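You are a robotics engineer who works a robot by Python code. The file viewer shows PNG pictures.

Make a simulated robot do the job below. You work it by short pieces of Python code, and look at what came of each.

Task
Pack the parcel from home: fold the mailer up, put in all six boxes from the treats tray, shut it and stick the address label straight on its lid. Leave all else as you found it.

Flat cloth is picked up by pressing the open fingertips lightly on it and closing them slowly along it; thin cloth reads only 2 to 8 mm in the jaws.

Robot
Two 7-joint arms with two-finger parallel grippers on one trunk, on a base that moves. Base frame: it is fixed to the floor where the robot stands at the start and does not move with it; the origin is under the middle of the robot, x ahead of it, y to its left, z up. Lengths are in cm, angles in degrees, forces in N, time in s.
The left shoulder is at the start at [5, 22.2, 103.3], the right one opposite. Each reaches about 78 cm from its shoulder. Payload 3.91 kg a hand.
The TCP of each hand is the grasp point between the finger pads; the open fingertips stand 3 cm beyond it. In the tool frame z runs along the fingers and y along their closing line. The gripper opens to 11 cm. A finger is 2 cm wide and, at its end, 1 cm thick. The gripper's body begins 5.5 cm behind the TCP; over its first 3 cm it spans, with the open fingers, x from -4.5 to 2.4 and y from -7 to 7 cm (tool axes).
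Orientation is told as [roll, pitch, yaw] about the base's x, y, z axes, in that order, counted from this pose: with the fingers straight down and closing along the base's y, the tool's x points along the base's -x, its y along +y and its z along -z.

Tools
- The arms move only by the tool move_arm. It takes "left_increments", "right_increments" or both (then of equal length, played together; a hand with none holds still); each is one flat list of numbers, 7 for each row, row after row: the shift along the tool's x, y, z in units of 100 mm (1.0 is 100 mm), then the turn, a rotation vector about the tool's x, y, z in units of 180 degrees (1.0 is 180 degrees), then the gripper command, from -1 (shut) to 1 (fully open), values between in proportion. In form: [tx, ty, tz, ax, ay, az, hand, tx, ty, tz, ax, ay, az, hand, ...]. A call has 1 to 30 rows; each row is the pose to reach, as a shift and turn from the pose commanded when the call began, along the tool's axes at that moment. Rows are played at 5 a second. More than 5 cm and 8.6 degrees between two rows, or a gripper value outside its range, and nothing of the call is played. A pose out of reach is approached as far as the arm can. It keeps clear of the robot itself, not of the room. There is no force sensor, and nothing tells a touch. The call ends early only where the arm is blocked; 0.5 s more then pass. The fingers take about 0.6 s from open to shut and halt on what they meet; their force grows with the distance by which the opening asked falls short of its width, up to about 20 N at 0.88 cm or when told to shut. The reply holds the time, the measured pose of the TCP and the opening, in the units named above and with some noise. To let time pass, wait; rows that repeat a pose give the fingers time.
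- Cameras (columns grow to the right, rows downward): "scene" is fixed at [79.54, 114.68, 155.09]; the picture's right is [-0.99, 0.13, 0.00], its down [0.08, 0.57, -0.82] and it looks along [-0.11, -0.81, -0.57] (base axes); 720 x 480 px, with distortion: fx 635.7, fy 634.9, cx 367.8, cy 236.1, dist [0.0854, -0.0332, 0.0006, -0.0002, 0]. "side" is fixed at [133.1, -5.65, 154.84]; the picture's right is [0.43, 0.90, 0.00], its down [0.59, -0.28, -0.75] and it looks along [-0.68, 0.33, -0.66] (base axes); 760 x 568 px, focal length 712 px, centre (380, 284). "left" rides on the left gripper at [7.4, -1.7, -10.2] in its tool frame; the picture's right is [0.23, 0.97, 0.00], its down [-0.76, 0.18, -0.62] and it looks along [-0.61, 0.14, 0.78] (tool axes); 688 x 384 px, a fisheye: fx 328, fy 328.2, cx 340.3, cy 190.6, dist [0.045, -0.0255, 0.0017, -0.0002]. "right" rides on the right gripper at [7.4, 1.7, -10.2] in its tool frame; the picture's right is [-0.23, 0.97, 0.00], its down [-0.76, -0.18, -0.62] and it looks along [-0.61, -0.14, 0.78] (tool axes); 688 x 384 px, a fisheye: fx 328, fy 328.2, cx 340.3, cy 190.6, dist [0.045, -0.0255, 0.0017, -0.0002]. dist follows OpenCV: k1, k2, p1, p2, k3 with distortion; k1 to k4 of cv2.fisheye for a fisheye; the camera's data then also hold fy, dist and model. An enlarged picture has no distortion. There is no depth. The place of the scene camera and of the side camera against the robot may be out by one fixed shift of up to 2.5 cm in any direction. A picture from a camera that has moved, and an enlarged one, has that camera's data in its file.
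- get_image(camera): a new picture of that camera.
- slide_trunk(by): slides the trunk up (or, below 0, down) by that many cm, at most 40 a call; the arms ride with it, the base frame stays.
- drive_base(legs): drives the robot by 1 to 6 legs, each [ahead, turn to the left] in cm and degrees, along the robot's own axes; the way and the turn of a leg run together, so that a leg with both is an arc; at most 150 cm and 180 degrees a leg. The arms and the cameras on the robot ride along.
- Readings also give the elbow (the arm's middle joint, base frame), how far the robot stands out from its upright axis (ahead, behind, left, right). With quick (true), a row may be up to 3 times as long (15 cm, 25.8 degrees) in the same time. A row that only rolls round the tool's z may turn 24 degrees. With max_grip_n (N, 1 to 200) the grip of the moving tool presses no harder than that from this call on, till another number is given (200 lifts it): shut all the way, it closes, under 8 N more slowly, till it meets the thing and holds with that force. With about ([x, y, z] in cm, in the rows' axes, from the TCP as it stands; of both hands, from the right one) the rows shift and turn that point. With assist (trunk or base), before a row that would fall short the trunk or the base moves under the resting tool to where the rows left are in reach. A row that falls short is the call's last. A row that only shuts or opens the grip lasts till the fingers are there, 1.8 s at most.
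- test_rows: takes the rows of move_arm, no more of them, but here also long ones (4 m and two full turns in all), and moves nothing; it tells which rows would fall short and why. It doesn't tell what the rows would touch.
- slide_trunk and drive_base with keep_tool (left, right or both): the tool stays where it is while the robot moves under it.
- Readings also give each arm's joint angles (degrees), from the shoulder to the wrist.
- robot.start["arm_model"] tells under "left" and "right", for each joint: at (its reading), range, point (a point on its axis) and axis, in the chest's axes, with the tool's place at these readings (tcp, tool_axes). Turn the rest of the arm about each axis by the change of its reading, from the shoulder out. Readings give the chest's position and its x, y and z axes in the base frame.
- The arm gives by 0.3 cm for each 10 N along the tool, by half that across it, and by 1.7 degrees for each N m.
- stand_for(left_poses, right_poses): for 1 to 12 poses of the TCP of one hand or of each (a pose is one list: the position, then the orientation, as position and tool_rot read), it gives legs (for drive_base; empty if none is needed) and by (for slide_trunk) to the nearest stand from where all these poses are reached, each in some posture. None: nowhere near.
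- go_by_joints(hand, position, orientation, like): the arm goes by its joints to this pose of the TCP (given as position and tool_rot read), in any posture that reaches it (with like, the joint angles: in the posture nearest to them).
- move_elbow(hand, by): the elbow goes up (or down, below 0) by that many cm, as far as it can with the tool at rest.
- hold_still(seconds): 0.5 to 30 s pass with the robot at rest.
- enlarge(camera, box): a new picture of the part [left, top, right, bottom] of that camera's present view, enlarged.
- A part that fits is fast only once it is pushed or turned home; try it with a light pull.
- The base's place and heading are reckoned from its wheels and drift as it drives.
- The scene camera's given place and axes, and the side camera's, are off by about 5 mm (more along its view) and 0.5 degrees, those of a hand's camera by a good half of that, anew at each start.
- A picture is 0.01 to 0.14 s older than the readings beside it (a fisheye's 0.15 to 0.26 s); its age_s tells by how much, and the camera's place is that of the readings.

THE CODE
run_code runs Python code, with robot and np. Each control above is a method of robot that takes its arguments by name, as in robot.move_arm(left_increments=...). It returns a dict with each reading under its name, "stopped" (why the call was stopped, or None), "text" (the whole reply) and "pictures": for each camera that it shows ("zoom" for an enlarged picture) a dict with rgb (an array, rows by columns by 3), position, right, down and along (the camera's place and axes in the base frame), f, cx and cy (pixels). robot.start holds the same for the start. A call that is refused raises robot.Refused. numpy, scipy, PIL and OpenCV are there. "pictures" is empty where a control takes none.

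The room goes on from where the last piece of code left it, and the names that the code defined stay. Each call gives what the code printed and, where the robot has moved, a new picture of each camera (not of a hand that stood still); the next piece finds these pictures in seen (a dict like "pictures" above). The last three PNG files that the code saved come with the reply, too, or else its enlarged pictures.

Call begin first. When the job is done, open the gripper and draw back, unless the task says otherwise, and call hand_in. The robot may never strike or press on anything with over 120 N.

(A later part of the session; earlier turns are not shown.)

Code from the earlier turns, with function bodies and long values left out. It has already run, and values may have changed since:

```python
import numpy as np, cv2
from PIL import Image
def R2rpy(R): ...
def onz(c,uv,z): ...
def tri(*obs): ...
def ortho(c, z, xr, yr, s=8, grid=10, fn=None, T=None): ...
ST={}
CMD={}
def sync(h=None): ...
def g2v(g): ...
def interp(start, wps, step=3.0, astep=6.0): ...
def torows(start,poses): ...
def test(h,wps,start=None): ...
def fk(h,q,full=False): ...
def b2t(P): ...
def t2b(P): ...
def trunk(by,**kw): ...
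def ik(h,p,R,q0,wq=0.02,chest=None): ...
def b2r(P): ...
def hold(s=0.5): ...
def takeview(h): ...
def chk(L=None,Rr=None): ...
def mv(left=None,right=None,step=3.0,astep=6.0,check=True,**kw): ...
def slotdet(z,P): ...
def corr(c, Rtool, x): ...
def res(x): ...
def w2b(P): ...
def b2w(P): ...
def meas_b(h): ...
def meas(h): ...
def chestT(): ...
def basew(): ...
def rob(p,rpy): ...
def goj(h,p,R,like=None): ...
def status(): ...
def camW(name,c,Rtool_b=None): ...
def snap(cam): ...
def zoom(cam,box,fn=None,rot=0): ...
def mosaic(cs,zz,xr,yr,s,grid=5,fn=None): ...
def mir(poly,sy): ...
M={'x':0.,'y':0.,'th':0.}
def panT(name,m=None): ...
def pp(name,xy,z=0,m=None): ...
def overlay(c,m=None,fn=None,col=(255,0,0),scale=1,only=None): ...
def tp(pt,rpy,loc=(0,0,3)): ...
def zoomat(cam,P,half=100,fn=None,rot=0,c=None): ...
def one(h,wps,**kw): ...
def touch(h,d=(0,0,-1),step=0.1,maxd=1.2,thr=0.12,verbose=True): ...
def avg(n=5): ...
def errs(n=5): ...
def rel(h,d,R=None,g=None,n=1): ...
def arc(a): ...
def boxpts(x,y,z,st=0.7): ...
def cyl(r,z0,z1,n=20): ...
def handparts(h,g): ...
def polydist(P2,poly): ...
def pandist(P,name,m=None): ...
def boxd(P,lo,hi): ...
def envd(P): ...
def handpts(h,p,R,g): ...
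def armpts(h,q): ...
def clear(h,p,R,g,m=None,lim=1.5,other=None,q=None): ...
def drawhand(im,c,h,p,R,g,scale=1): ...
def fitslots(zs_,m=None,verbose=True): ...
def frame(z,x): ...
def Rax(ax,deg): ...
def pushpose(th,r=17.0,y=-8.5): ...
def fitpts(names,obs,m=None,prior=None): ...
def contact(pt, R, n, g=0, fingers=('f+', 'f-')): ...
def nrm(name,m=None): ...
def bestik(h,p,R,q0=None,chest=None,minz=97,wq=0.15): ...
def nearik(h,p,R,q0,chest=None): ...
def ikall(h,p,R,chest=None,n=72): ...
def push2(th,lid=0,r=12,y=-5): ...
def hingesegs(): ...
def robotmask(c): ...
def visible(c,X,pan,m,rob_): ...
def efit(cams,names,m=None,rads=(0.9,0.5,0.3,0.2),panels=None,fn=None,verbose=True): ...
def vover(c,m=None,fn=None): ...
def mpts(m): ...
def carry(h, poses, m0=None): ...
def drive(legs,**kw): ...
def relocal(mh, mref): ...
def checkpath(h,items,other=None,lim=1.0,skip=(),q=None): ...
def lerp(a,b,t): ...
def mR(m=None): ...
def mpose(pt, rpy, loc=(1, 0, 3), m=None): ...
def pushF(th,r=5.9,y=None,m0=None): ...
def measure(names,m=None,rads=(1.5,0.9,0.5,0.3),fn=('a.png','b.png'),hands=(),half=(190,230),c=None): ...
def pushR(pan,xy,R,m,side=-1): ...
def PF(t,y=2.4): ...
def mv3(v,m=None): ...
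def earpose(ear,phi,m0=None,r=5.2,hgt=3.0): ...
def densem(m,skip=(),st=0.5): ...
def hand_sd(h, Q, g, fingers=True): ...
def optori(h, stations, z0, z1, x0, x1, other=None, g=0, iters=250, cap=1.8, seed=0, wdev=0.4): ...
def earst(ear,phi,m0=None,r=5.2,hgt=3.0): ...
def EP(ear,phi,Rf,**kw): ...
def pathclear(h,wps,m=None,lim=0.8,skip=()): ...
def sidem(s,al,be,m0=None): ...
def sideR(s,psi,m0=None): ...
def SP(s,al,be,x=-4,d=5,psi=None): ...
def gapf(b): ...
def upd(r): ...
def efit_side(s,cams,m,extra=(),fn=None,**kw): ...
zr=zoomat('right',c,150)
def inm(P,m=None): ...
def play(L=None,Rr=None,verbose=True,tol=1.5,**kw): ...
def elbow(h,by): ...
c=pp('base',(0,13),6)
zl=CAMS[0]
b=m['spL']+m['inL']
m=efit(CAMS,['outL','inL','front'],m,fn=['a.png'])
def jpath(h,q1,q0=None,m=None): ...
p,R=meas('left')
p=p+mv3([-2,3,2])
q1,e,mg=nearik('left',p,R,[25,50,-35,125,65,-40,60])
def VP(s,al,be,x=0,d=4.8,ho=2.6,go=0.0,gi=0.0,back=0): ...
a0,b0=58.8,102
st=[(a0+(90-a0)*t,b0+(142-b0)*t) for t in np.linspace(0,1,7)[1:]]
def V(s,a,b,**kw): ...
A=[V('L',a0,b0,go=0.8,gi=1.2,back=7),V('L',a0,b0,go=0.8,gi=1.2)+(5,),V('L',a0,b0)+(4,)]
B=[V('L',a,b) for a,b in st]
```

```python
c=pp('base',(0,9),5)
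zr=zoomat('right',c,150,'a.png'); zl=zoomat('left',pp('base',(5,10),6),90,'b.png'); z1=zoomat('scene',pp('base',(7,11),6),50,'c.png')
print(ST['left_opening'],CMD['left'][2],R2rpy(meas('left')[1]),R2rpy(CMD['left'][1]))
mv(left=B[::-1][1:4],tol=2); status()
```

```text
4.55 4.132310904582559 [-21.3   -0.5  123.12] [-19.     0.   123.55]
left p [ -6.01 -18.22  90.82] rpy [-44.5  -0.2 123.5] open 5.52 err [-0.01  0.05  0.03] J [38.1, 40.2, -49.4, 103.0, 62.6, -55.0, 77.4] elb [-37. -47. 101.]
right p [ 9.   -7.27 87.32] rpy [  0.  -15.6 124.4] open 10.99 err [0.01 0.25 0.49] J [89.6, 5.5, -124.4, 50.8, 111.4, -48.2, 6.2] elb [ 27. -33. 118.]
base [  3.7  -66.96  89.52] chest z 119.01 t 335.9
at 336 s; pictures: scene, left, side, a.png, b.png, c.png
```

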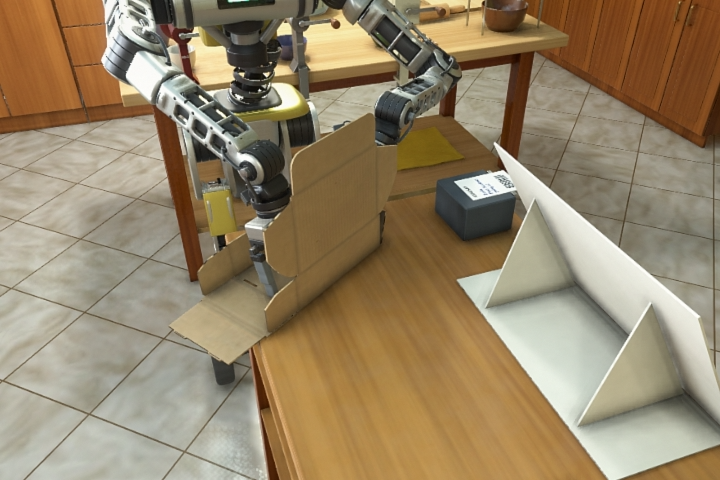

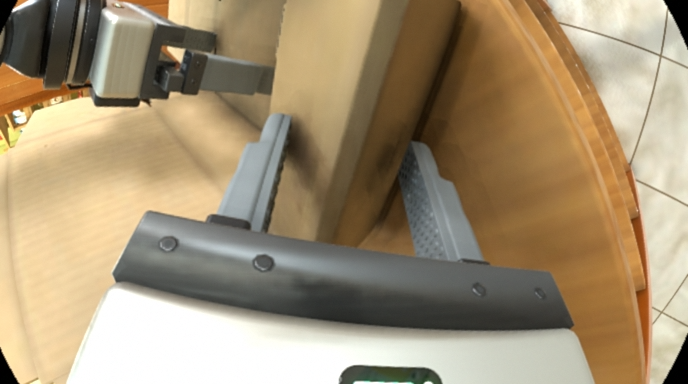

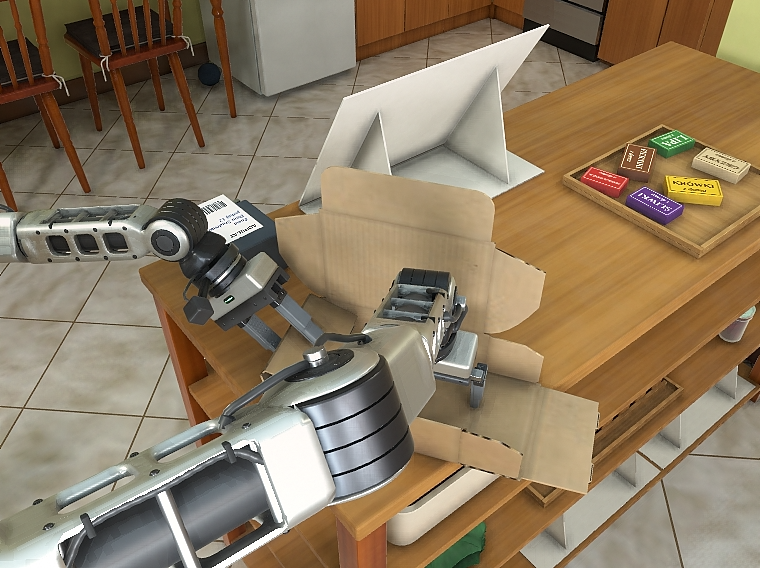

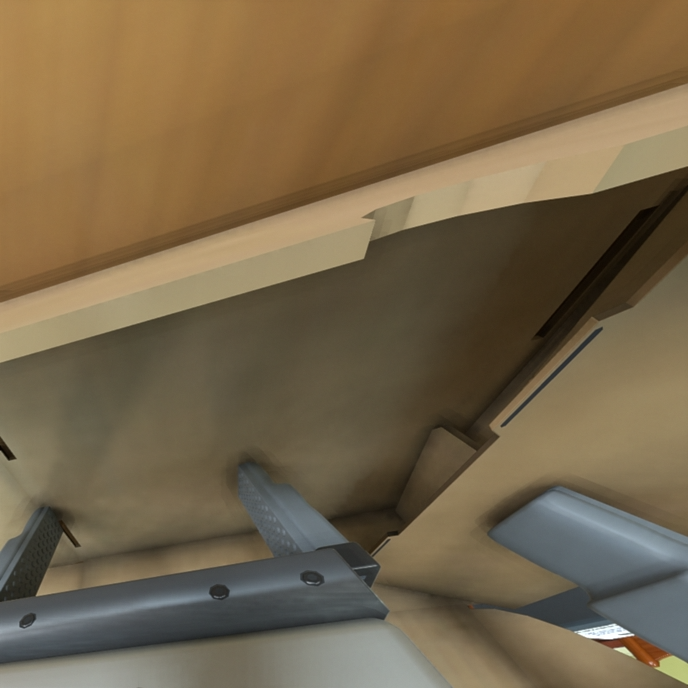

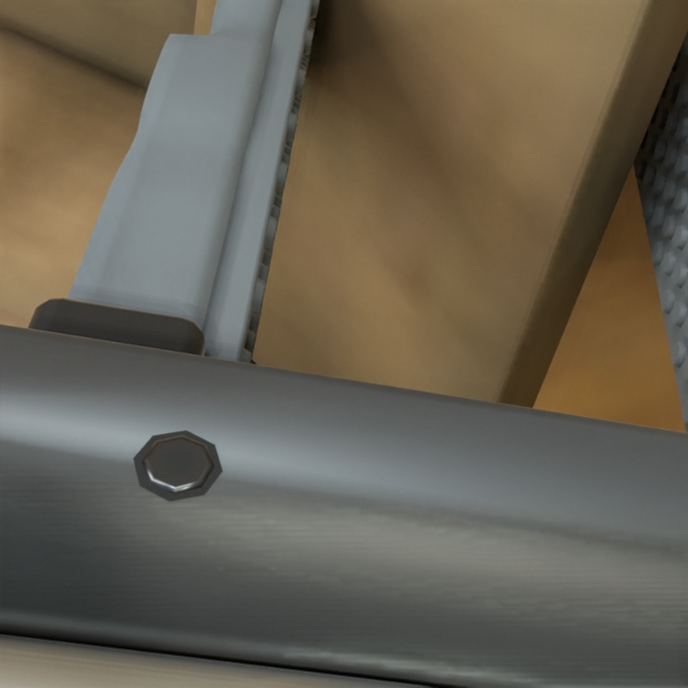

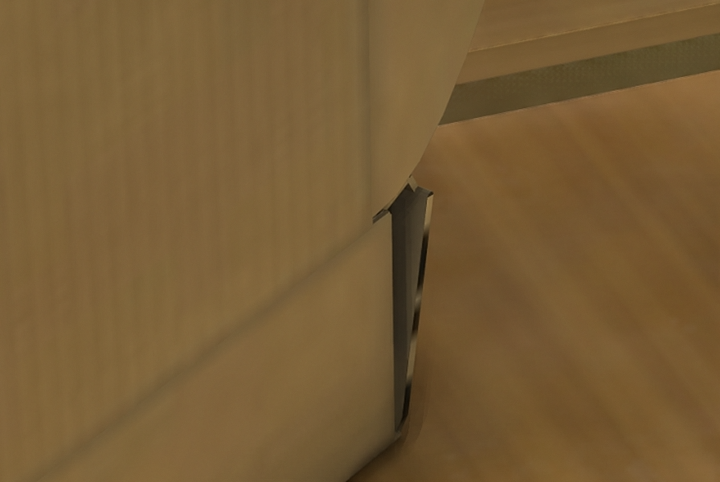

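```python
mv(left=[V('L',65,112),V('L',59,108),V('L',59,105,go=0.8,gi=1.2)+(3,),V('L',59,105,go=0.8,gi=1.2,back=7)]); hold(0.8)
c=pp('base',(0,10),4)
m=measure(['x','y','th','outL','inL','front','back','lid','beL','feL'],dict(sidem('L',59,106),beL=95,feL=93),hands=[('left',c,170),('right',c,130)],fn=('a.png','b.png'),rads=(1.5,0.9,0.5,0.3))
Image.fromarray(CAMS[0]['rgb']).save('c.png')
```

```text
{'x': 4.76, 'y': -10.99, 'th': 123.36, 'outL': 64.86, 'inL': 53.98, 'front': 87.2, 'back': 91.83, 'lid': -2.98, 'beL': 90.14, 'feL': 110.36} n 426 med 0.54
at 339 s; pictures: scene, left, side, a.png, b.png, c.png
```

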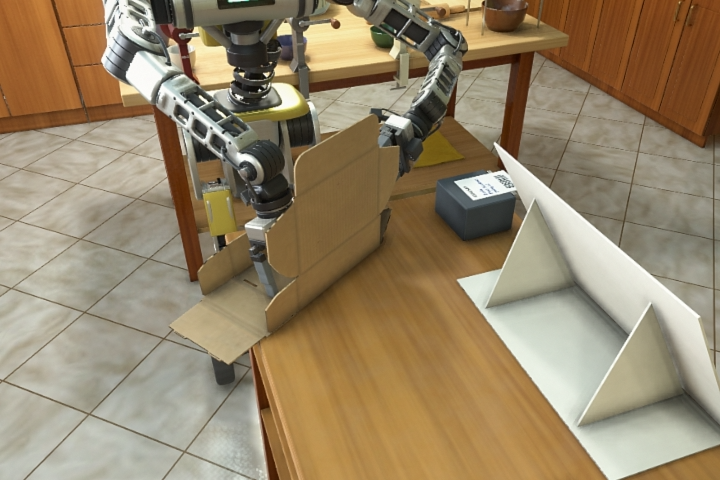

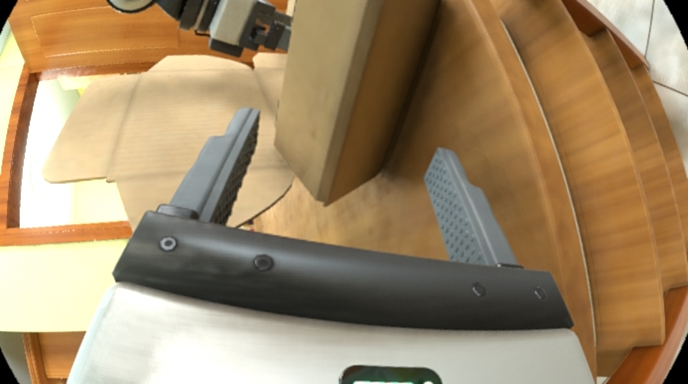

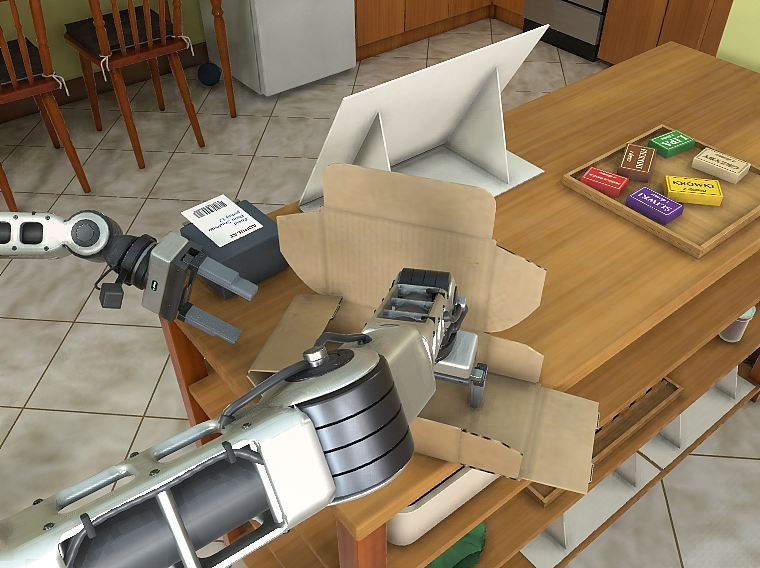

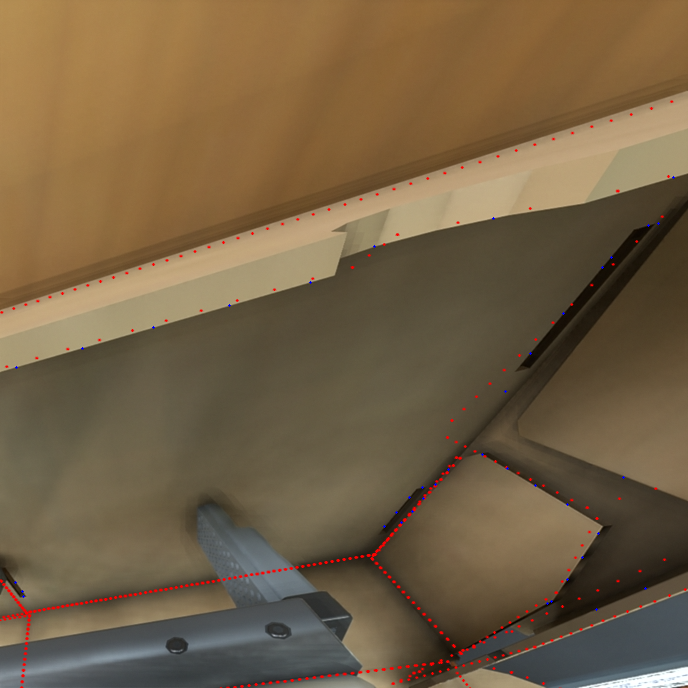

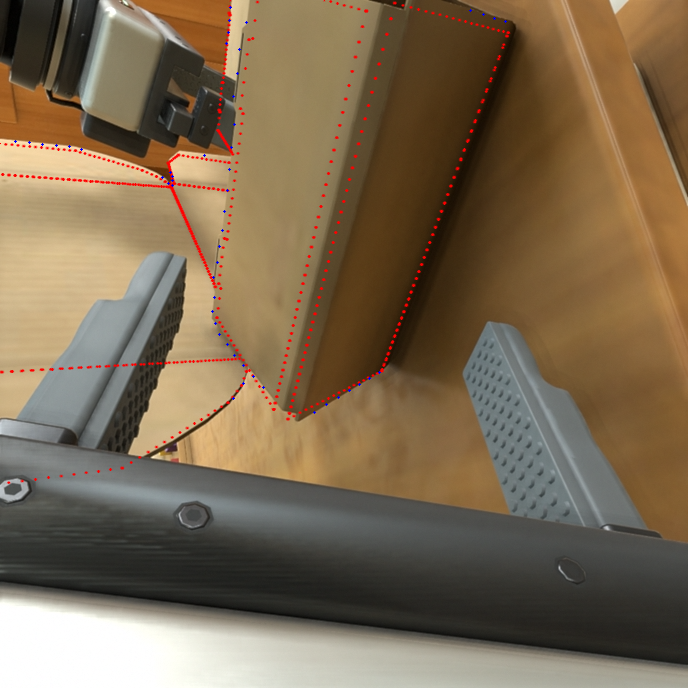

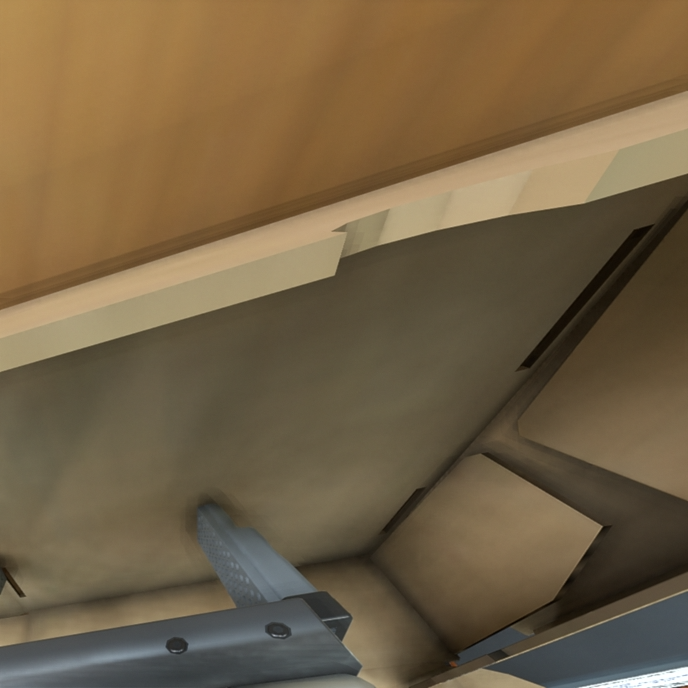

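```python
m['feL']=87; m['spL']=m['inL']=(m['spL']+m['inL'])/2; M.update(m)
Rt_=sideR('L',20)
def tapw(dx): return contact(pp('wingL',(23,14.8),0)+mv3([dx,0,0]),Rt_,mv3([1,0,0])),Rt_,0
W=[(tapw(-3)[0]+mv3([0,5,0]),Rt_,0),tapw(-3)]
pathclear('left',W)
mv(left=W+[tapw(0),tapw(2.6)+(5,),tapw(-3)+(6,),W[0]]); hold(0.5)
m=measure(['x','y','th','back','lid','front'],dict(M,back=87),fn=None); M.update(m)
a0,b0=M['outL'],M['spL']*2
def V(s,a,b,ho=3.4,**kw): return VP(s,a,b,d=4.4,ho=ho,**kw)
A=[V('L',a0,b0,go=0.8,gi=1.2,back=7),V('L',a0,b0,go=0.8,gi=1.2)+(5,)]
pathclear('left',A)
B=[V('L',a,b0,go=0,gi=2.0) for a in np.linspace(a0,93,8)]
print([round(w[2],2) for w in A+B])
mv(left=A+B); hold(0.5); status()
c=pp('base',(0,10),4)
m=measure(['outL','inL','front','back'],sidem('L',89,b0),hands=[('left',c,170),('right',c,130)],fn=('a.png','b.png'))
zoomat('scene',pp('base',(7,11),4),50,'c.png')
```

```text
left path clearance min 3.0 at 12/14 
{'x': 4.76, 'y': -10.99, 'th': 123.41, 'back': 82.49, 'lid': -2.73, 'front': 86.56} n 326 med 0.5
left path clearance min 0.7 at 13/14 [6.3 6.3 6.3 5.7 5.1 4.7 4.7 3.9 3.2 2.7 2.2 1.7 1.2 0.7]
[np.float64(7.98), np.float64(7.98), np.float64(7.98), np.float64(7.98), np.float64(7.98), np.float64(7.98), np.float64(7.98), np.float64(7.98), np.float64(7.98), np.float64(7.98)]
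left p [ -3.47 -16.43  92.22] rpy [-27.   -0.3 123.5] open 8.02 err [-0.08 -0.07  0.01] J [54.0, 29.7, -58.2, 93.3, 61.5, -75.1, 85.0] elb [-32. -40. 104.]
right p [ 9.01 -7.25 87.32] rpy [  0.  -15.7 124.5] open 10.99 err [0.02 0.28 0.49] J [89.7, 5.6, -124.4, 50.9, 111.4, -48.2, 6.2] elb [ 27. -33. 118.]
base [  3.7  -66.96  89.52] chest z 118.9 t 348.1
{'outL': 85.13, 'inL': 52.4, 'front': 87.21, 'back': 82.42} n 350 med 0.5
at 348 s; pictures: scene, left, side, a.png, b.png, c.png
```

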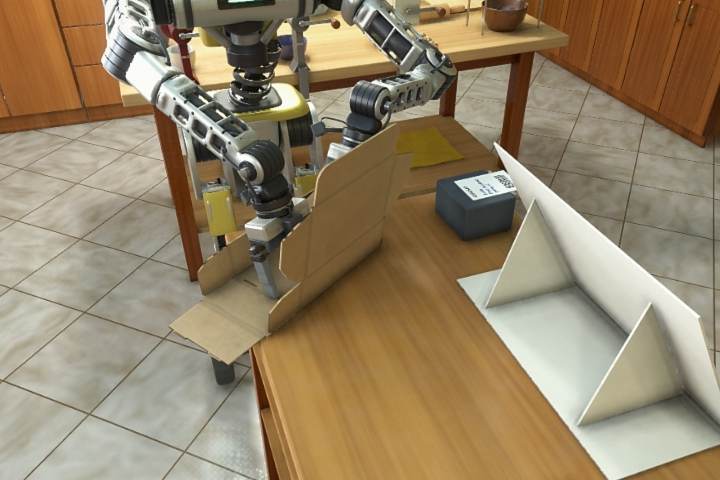

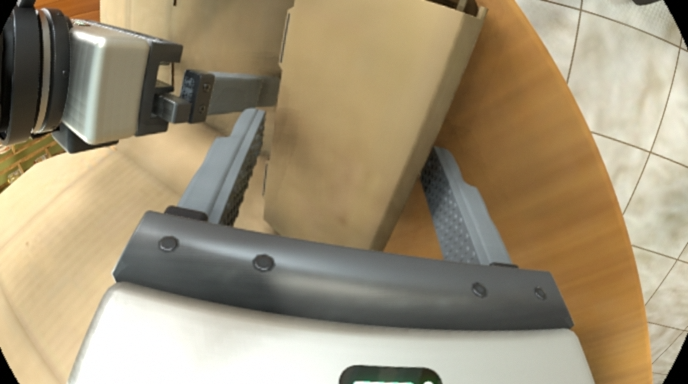

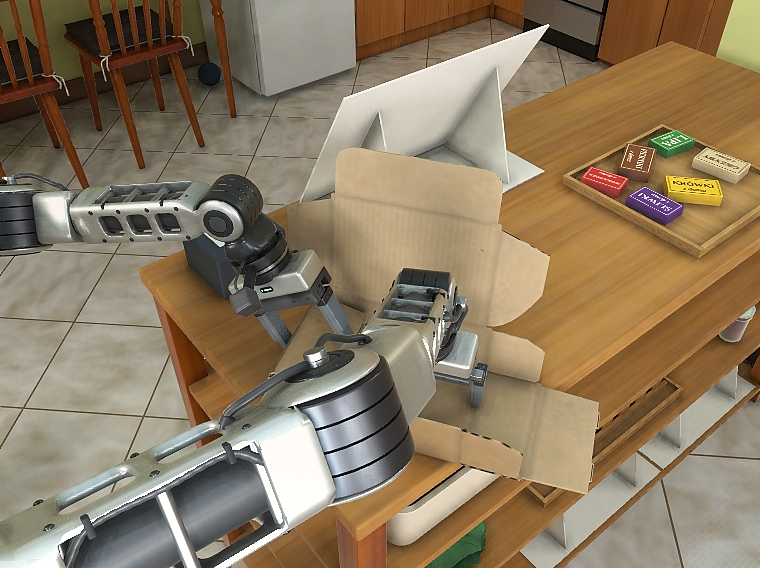

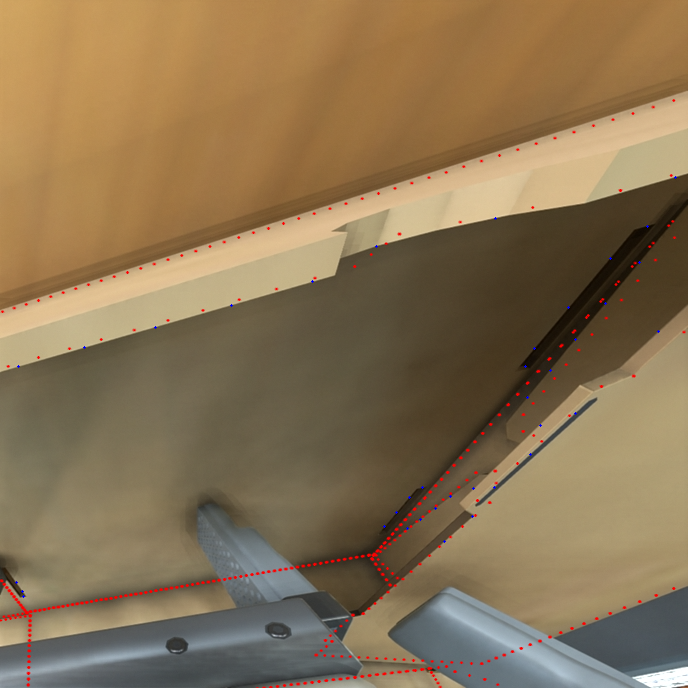

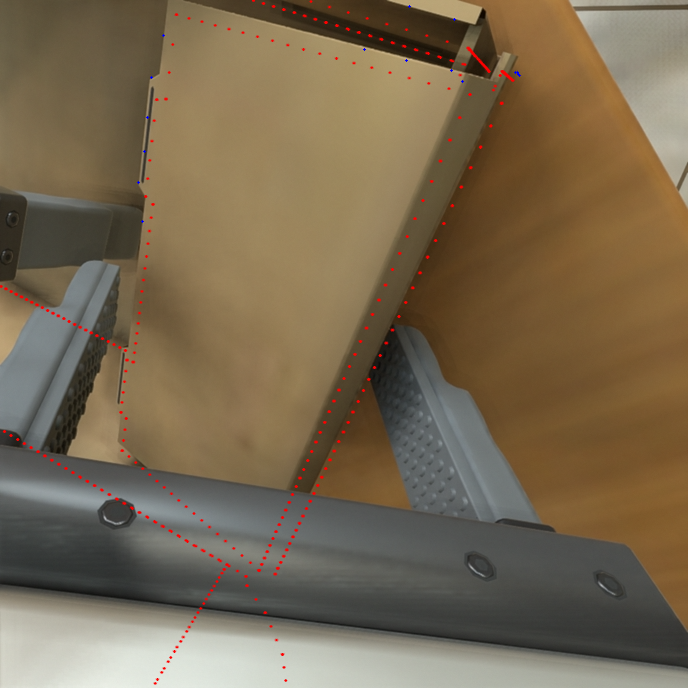

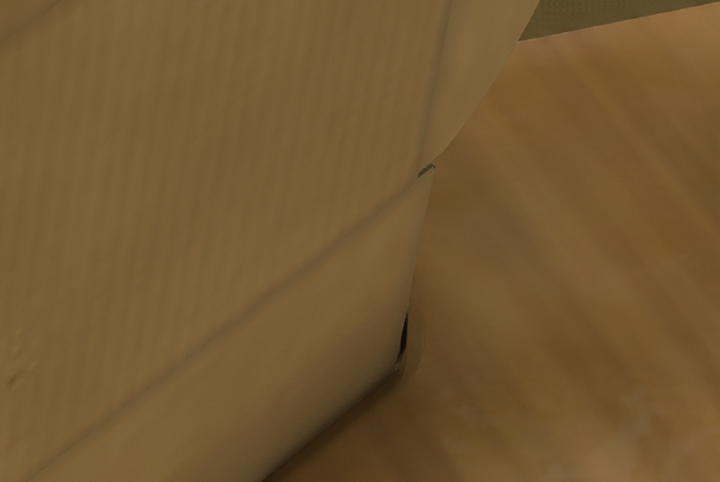

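```python
def guarded(h,poses,thr=0.4,gthr=None,n=2):
    e0=meas(h)[0]-CMD[h][0]; log=[]
    for i,w in enumerate(poses):
        one(h,[tuple(w[:3])+(n,)] if len(w)>2 else [tuple(w)+(None,n)],check=False,tol=2.5)
        e=meas(h)[0]-CMD[h][0]; dg=ST[h+'_opening']-CMD[h][2]; log.append((i,(e@mR()).round(2),round(float(dg),2)))
        if np.linalg.norm(e)>thr or (gthr and dg>gthr): print('guard at',i); break
    for l in log: print(l)
    return i,np.linalg.norm(e)>thr or bool(gthr and dg>gthr)
M.update(back=82.4,front=87)
guarded('left',[V('L',93,b0,go=-0.3,gi=2.0),V('L',93,b0,go=-0.45,gi=1.6)])
c=pp('base',(0,10),4)
zl=zoomat('left',pp('base',(-6,11),7),70,'a.png'); zr=zoomat('right',pp('base',(3,10.5),3),80,'b.png'); zoomat('scene',pp('base',(7,11),4),50,'c.png')
```

```text
(0, array([-0.13,  0.14, -0.12]), 0.05)
(1, array([-0.08,  0.09, -0.06]), 0.03)
at 350 s; pictures: scene, left, side, a.png, b.png, c.png
```

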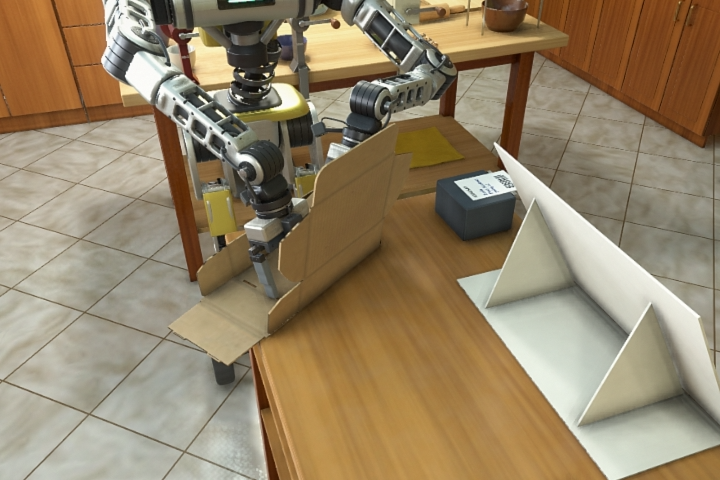

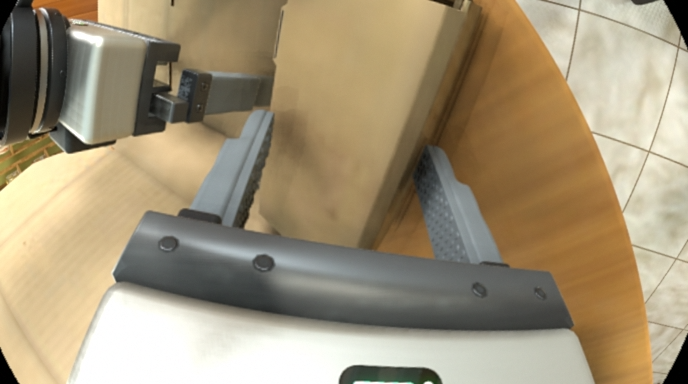

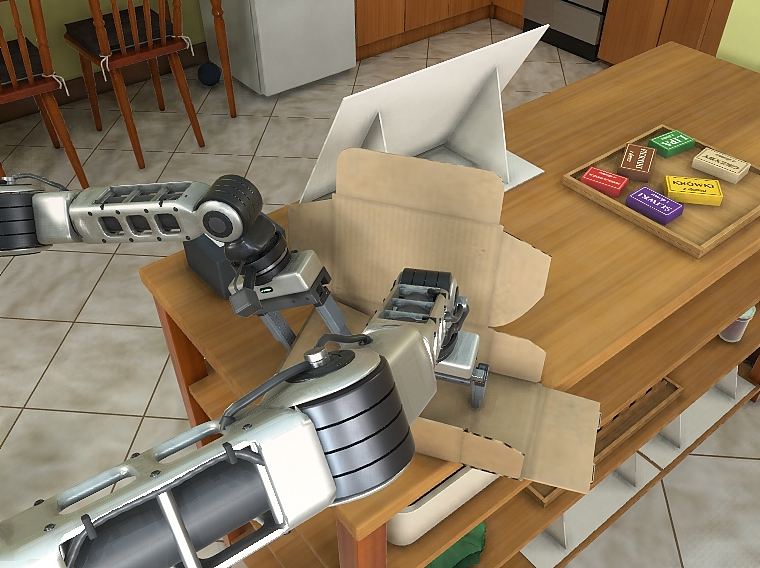

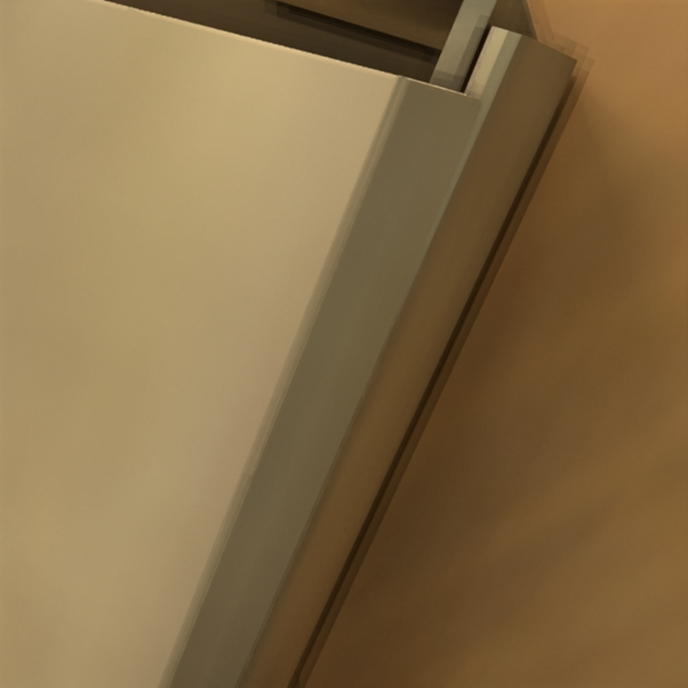

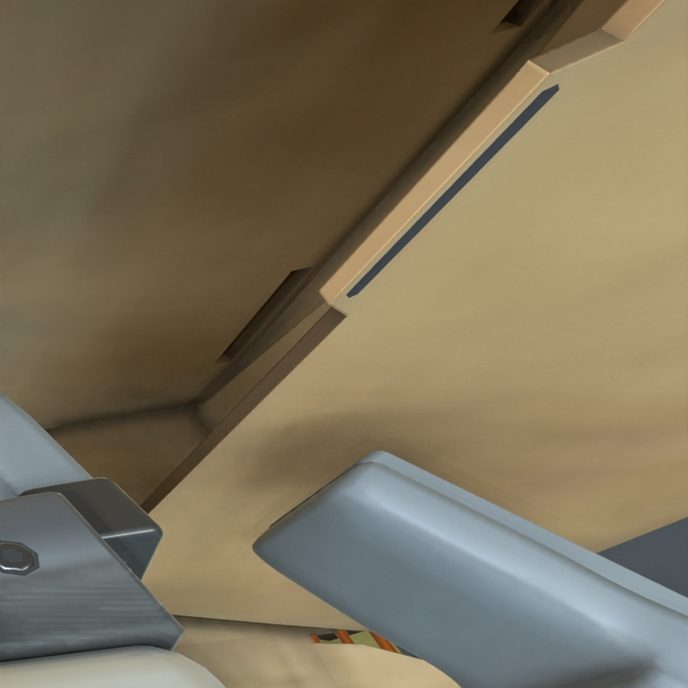

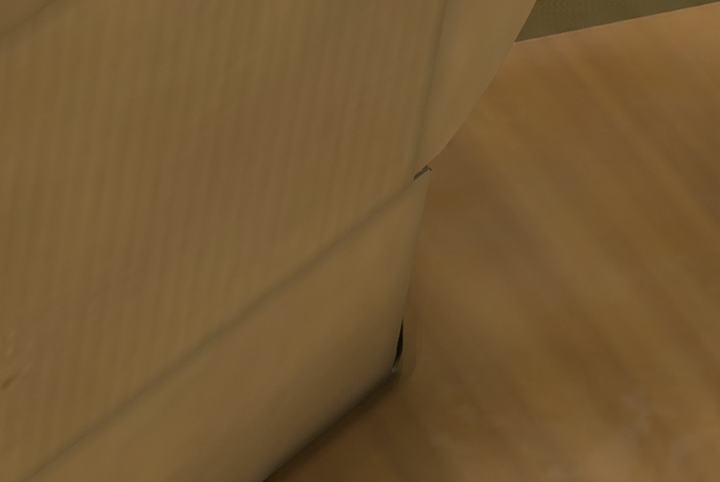

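```python
def V2(s,be,x=0,d=4.4,ho=None,oo=0.45,oi=0.15):
    sy=1 if s=='L' else -1; m=sidem(s,90,be)
    if ho is None: ho=np.interp(be,[110,170],[3.4,2.6])
    Pi=pp('in'+s,(x,(19.5+d)*sy),-0.3,m)+mv3([0,-oi*sy,0]); Po=pp('out'+s,(x,(11.8+ho)*sy),-0.3,m)+mv3([0,-oo*sy,0])
    v=(Po-Pi)@mR(); g=np.linalg.norm(v); psi=np.degrees(np.arctan2(v[1]*sy,-v[2]))
    R=sideR(s,psi); return (Pi+Po)/2-3*R[:,2],R,g
P=[V2('L',b) for b in (90,100,110,118,126,134,142,150,158)]
print([round(w[2],2) for w in P],(P[0][0]-CMD['left'][0])@mR())
guarded('left',P,thr=0.45,gthr=0.45)
c=pp('base',(0,10),3)
zl=zoomat('left',c,130,'a.png'); zr=zoomat('right',c,110,'b.png')
```

```text
[np.float64(6.58), np.float64(6.09), np.float64(5.56), np.float64(5.15), np.float64(4.71), np.float64(4.24), np.float64(3.74), np.float64(3.2), np.float64(2.64)] [ 0.    1.47 -0.09]
(0, array([-0.11,  0.08, -0.02]), 0.03)
(1, array([-0.12,  0.07,  0.02]), 0.01)
(2, array([-0.07,  0.16,  0.  ]), -0.17)
(3, array([-0.09,  0.05,  0.09]), -0.04)
(4, array([-0.01, -0.03,  0.03]), 0.04)
(5, array([-0.08, -0.04, -0.07]), 0.03)
(6, array([-0.18,  0.13,  0.11]), 0.0)
(7, array([-0.05, -0.03,  0.03]), 0.01)
(8, array([-0.14, -0.11,  0.16]), 0.05)
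at 358 s; pictures: scene, left, side, a.png, b.png
```

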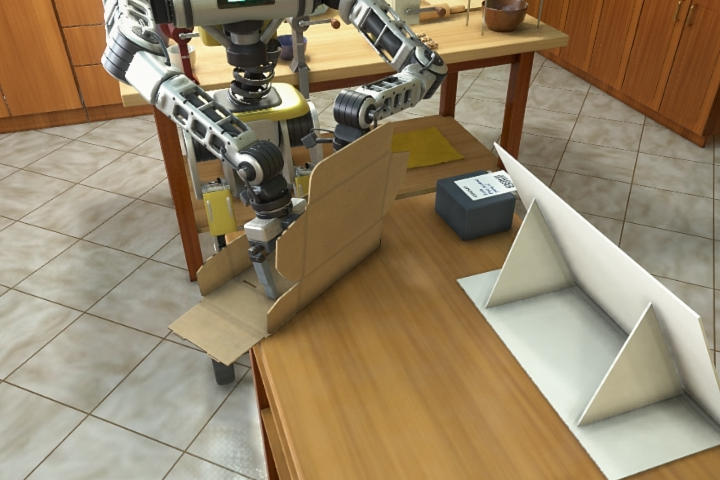

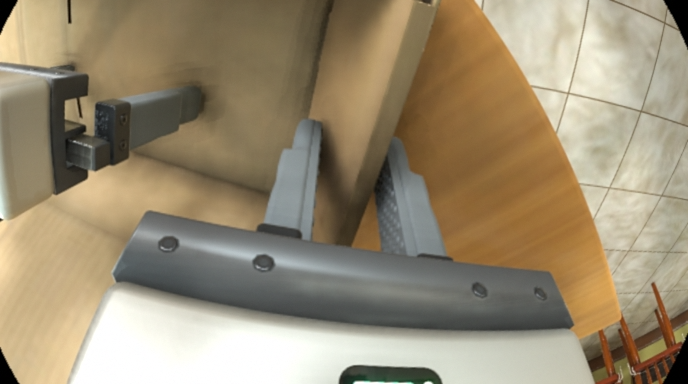

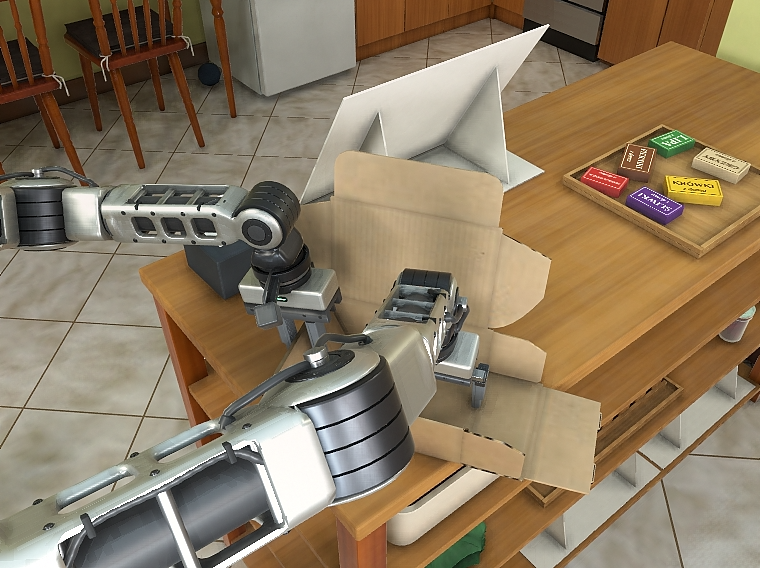

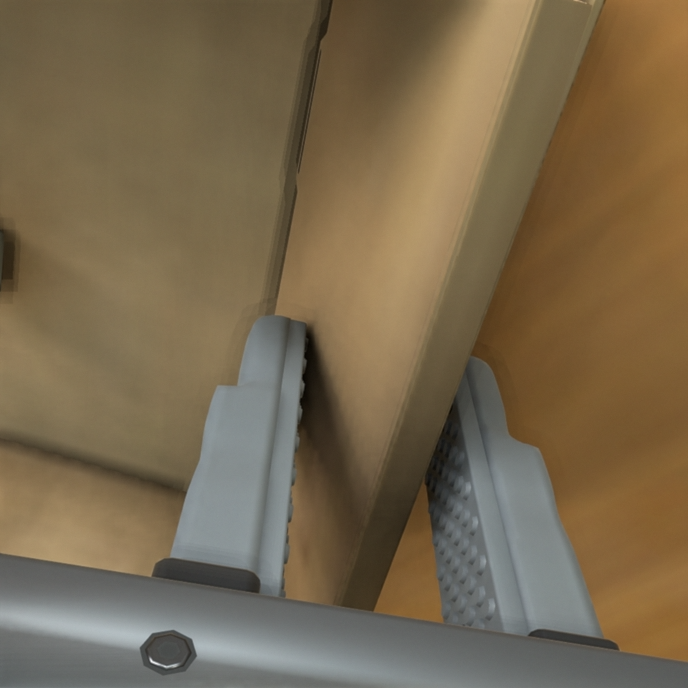

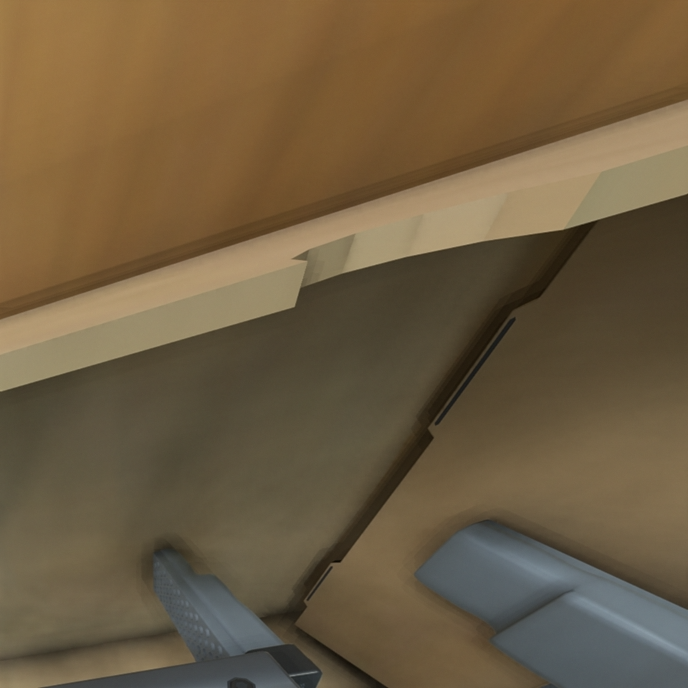

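```python
P=[V2('L',b) for b in (164,170,175,180)]
guarded('left',P,thr=0.5,gthr=0.5,n=3)
c=pp('base',(0,11),1)
zl=zoomat('left',pp('base',(-3,11),1),80,'a.png'); zr=zoomat('right',c,90,'b.png'); print(ST['left_opening'])
```

```text
(0, array([0.02, 0.08, 0.25]), 0.02)
(1, array([-0.19,  0.11,  0.08]), 0.09)
(2, array([-0.21, -0.03, -0.03]), 0.01)
(3, array([-0.08, -0.13, -0.08]), 0.23)
1.23
at 362 s; pictures: scene, left, side, a.png, b.png
```

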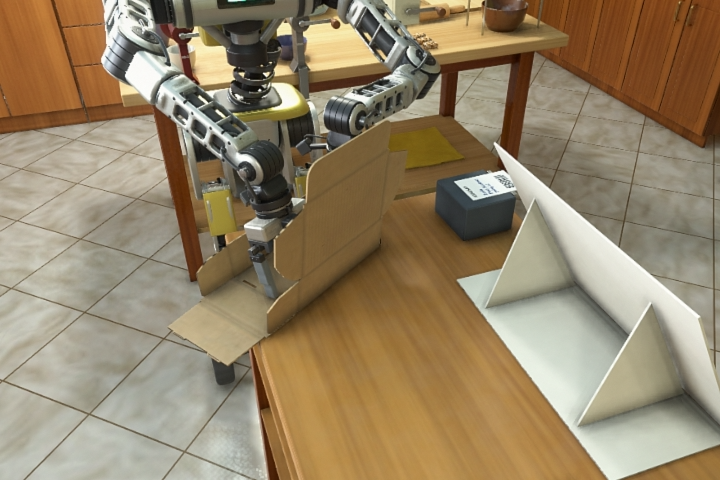

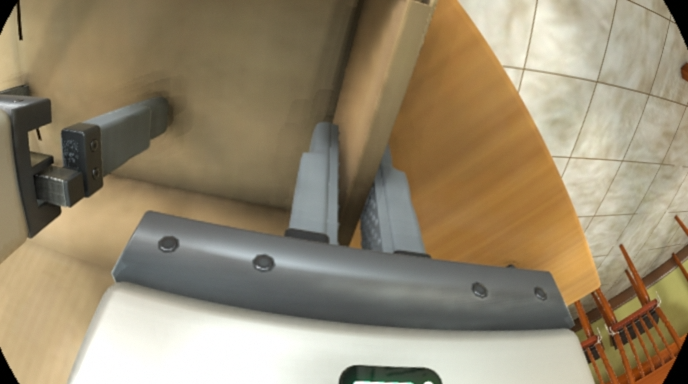

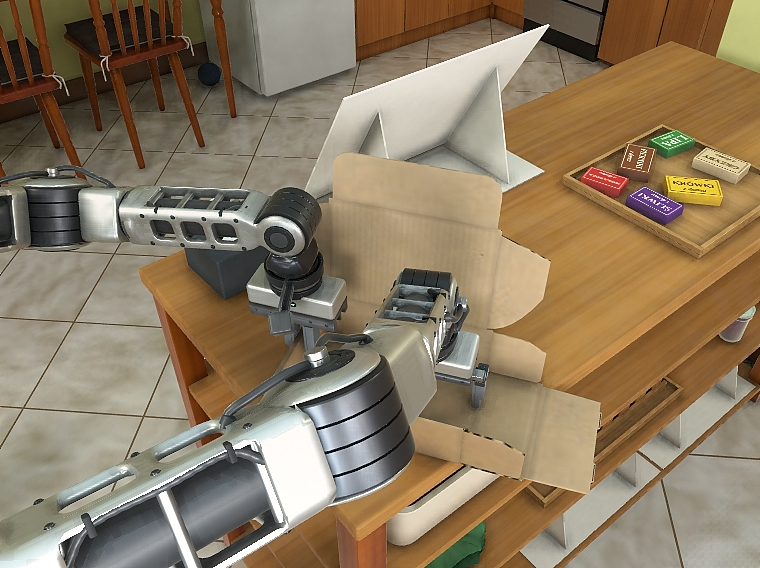

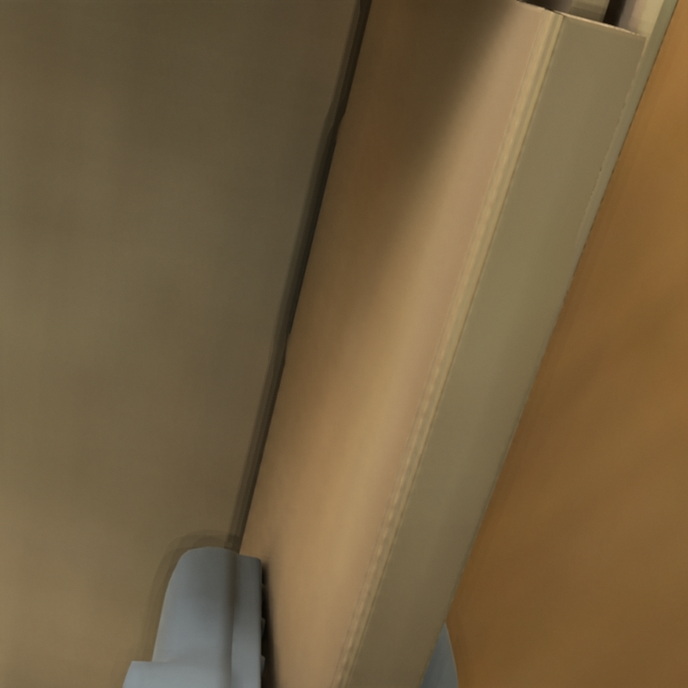

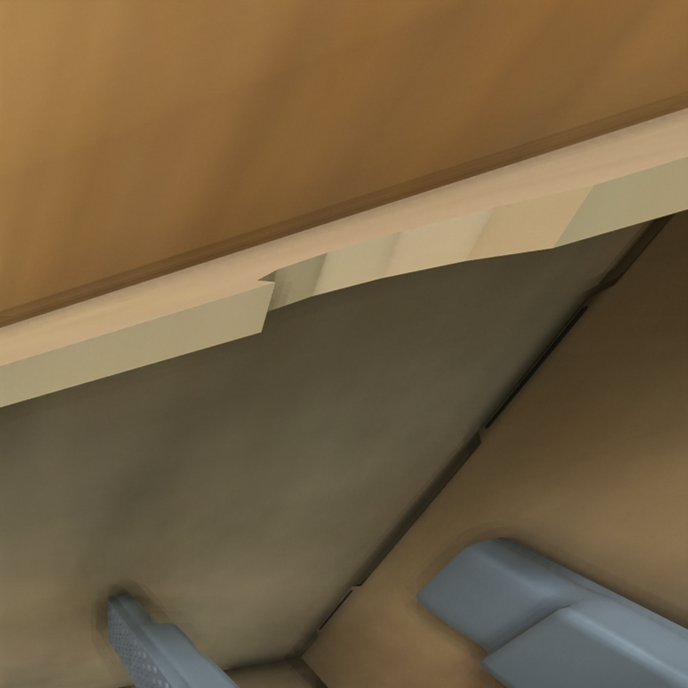

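```python
mv(left=[(None,None,0.3,4)]); hold(0.5); print(ST['left_opening'],(meas('left')[0]-CMD['left'][0])@mR())
zr=zoomat('right',c,60,'a.png')
mv(left=[rel('left',[0,0,-0.25],n=3)]); hold(0.5); print(ST['left_opening'],(meas('left')[0]-CMD['left'][0])@mR())
zr=zoomat('right',c,60,'b.png')
mv(left=[rel('left',[0,0,0.1],n=2),(None,None,3.5,5)]); hold(1)
zr=zoomat('right',c,60,'c.png')
```

```text
0.88 [-0.08  0.11  0.03]
0.88 [-0.08  0.11  0.28]
at 368 s; pictures: scene, left, side, a.png, b.png, c.png
```

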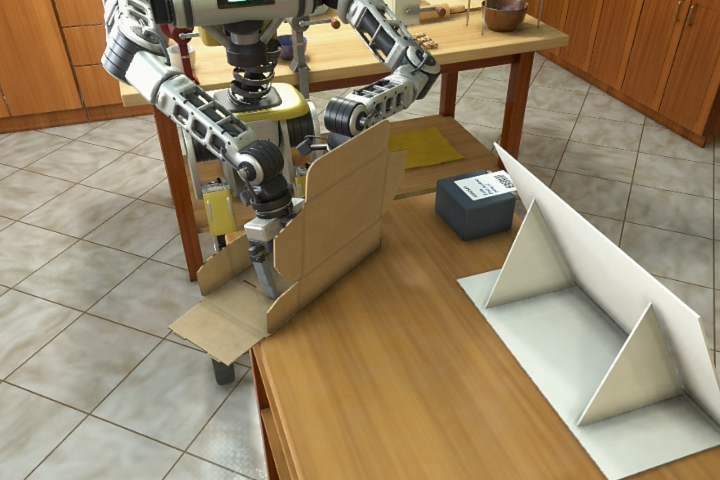

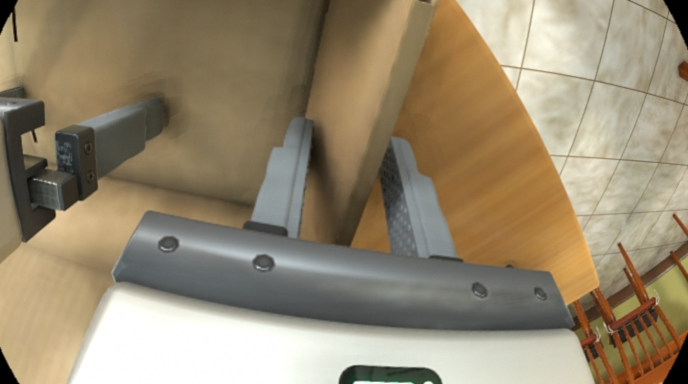

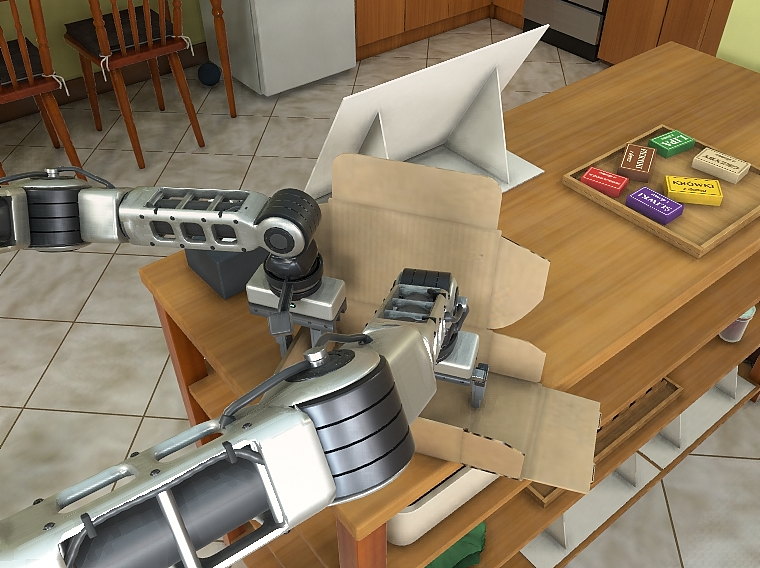

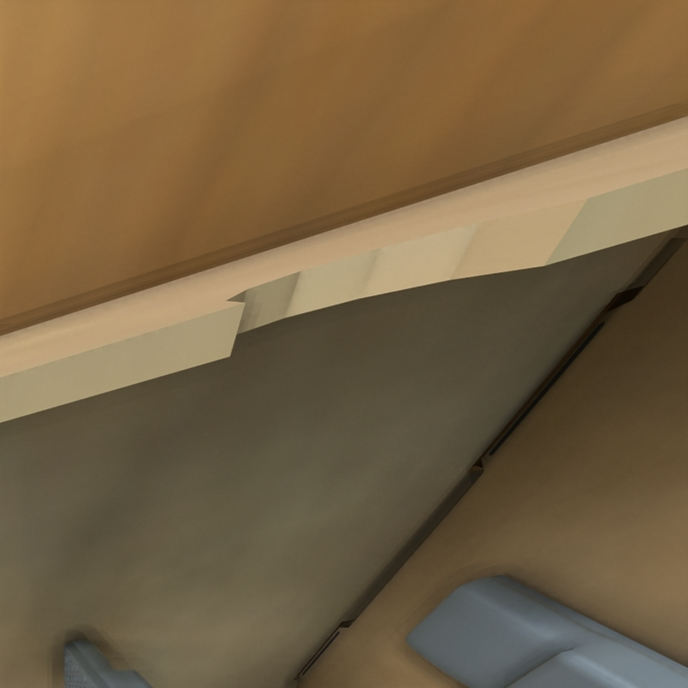

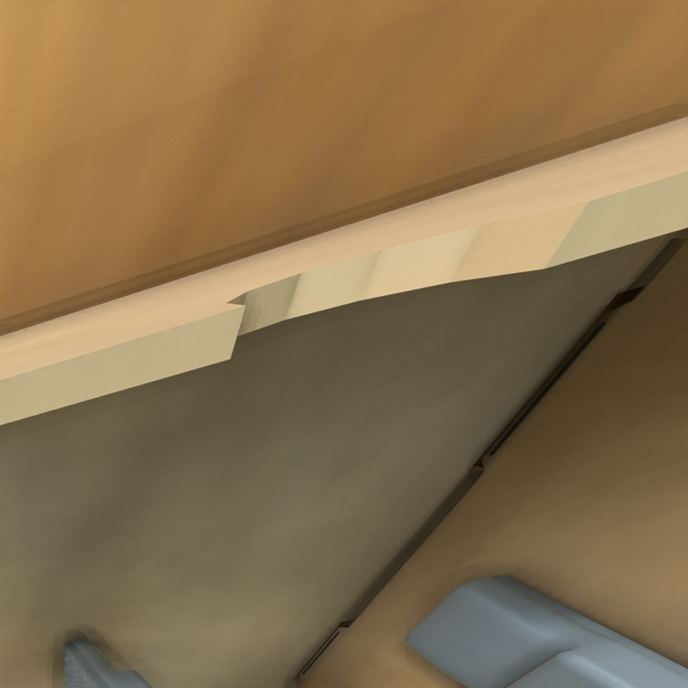

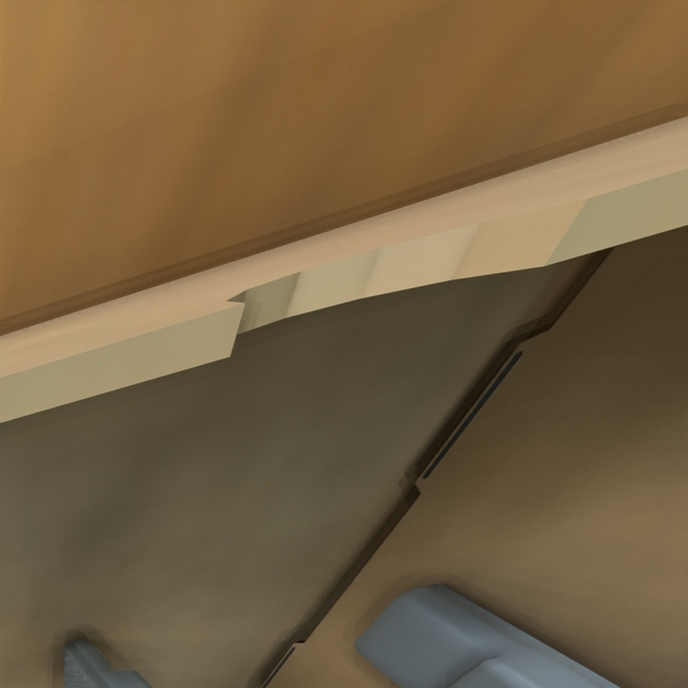

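```python
mv(left=[rel('left',[0,0,0.5],n=2),(None,None,0.85,6)]); hold(0.5); print(ST['left_opening'],inm(CMD['left'][0]))
z0=zoomat('right',pp('base',(-3,11),0),45,'a.png')
guarded('left',[(CMD['left'][0]+[0,0,-0.3*i],None,None) for i in range(1,7)],thr=1.0)
print(ST['left_opening'])
z1=zoomat('right',pp('base',(-3,11),0),45,'b.png')
zl=zoomat('left',pp('base',(-6.5,11.3),7),60,'c.png')
```

```text
0.88 [ 0.   11.15  5.95]
guard at 3
(0, array([-0.  ,  0.06,  0.25]), 0.03)
(1, array([-0.  ,  0.06,  0.55]), 0.03)
(2, array([-0.  ,  0.06,  0.85]), 0.03)
(3, array([-0.  ,  0.06,  1.15]), 0.03)
0.88
at 374 s; pictures: scene, left, side, a.png, b.png, c.png
```

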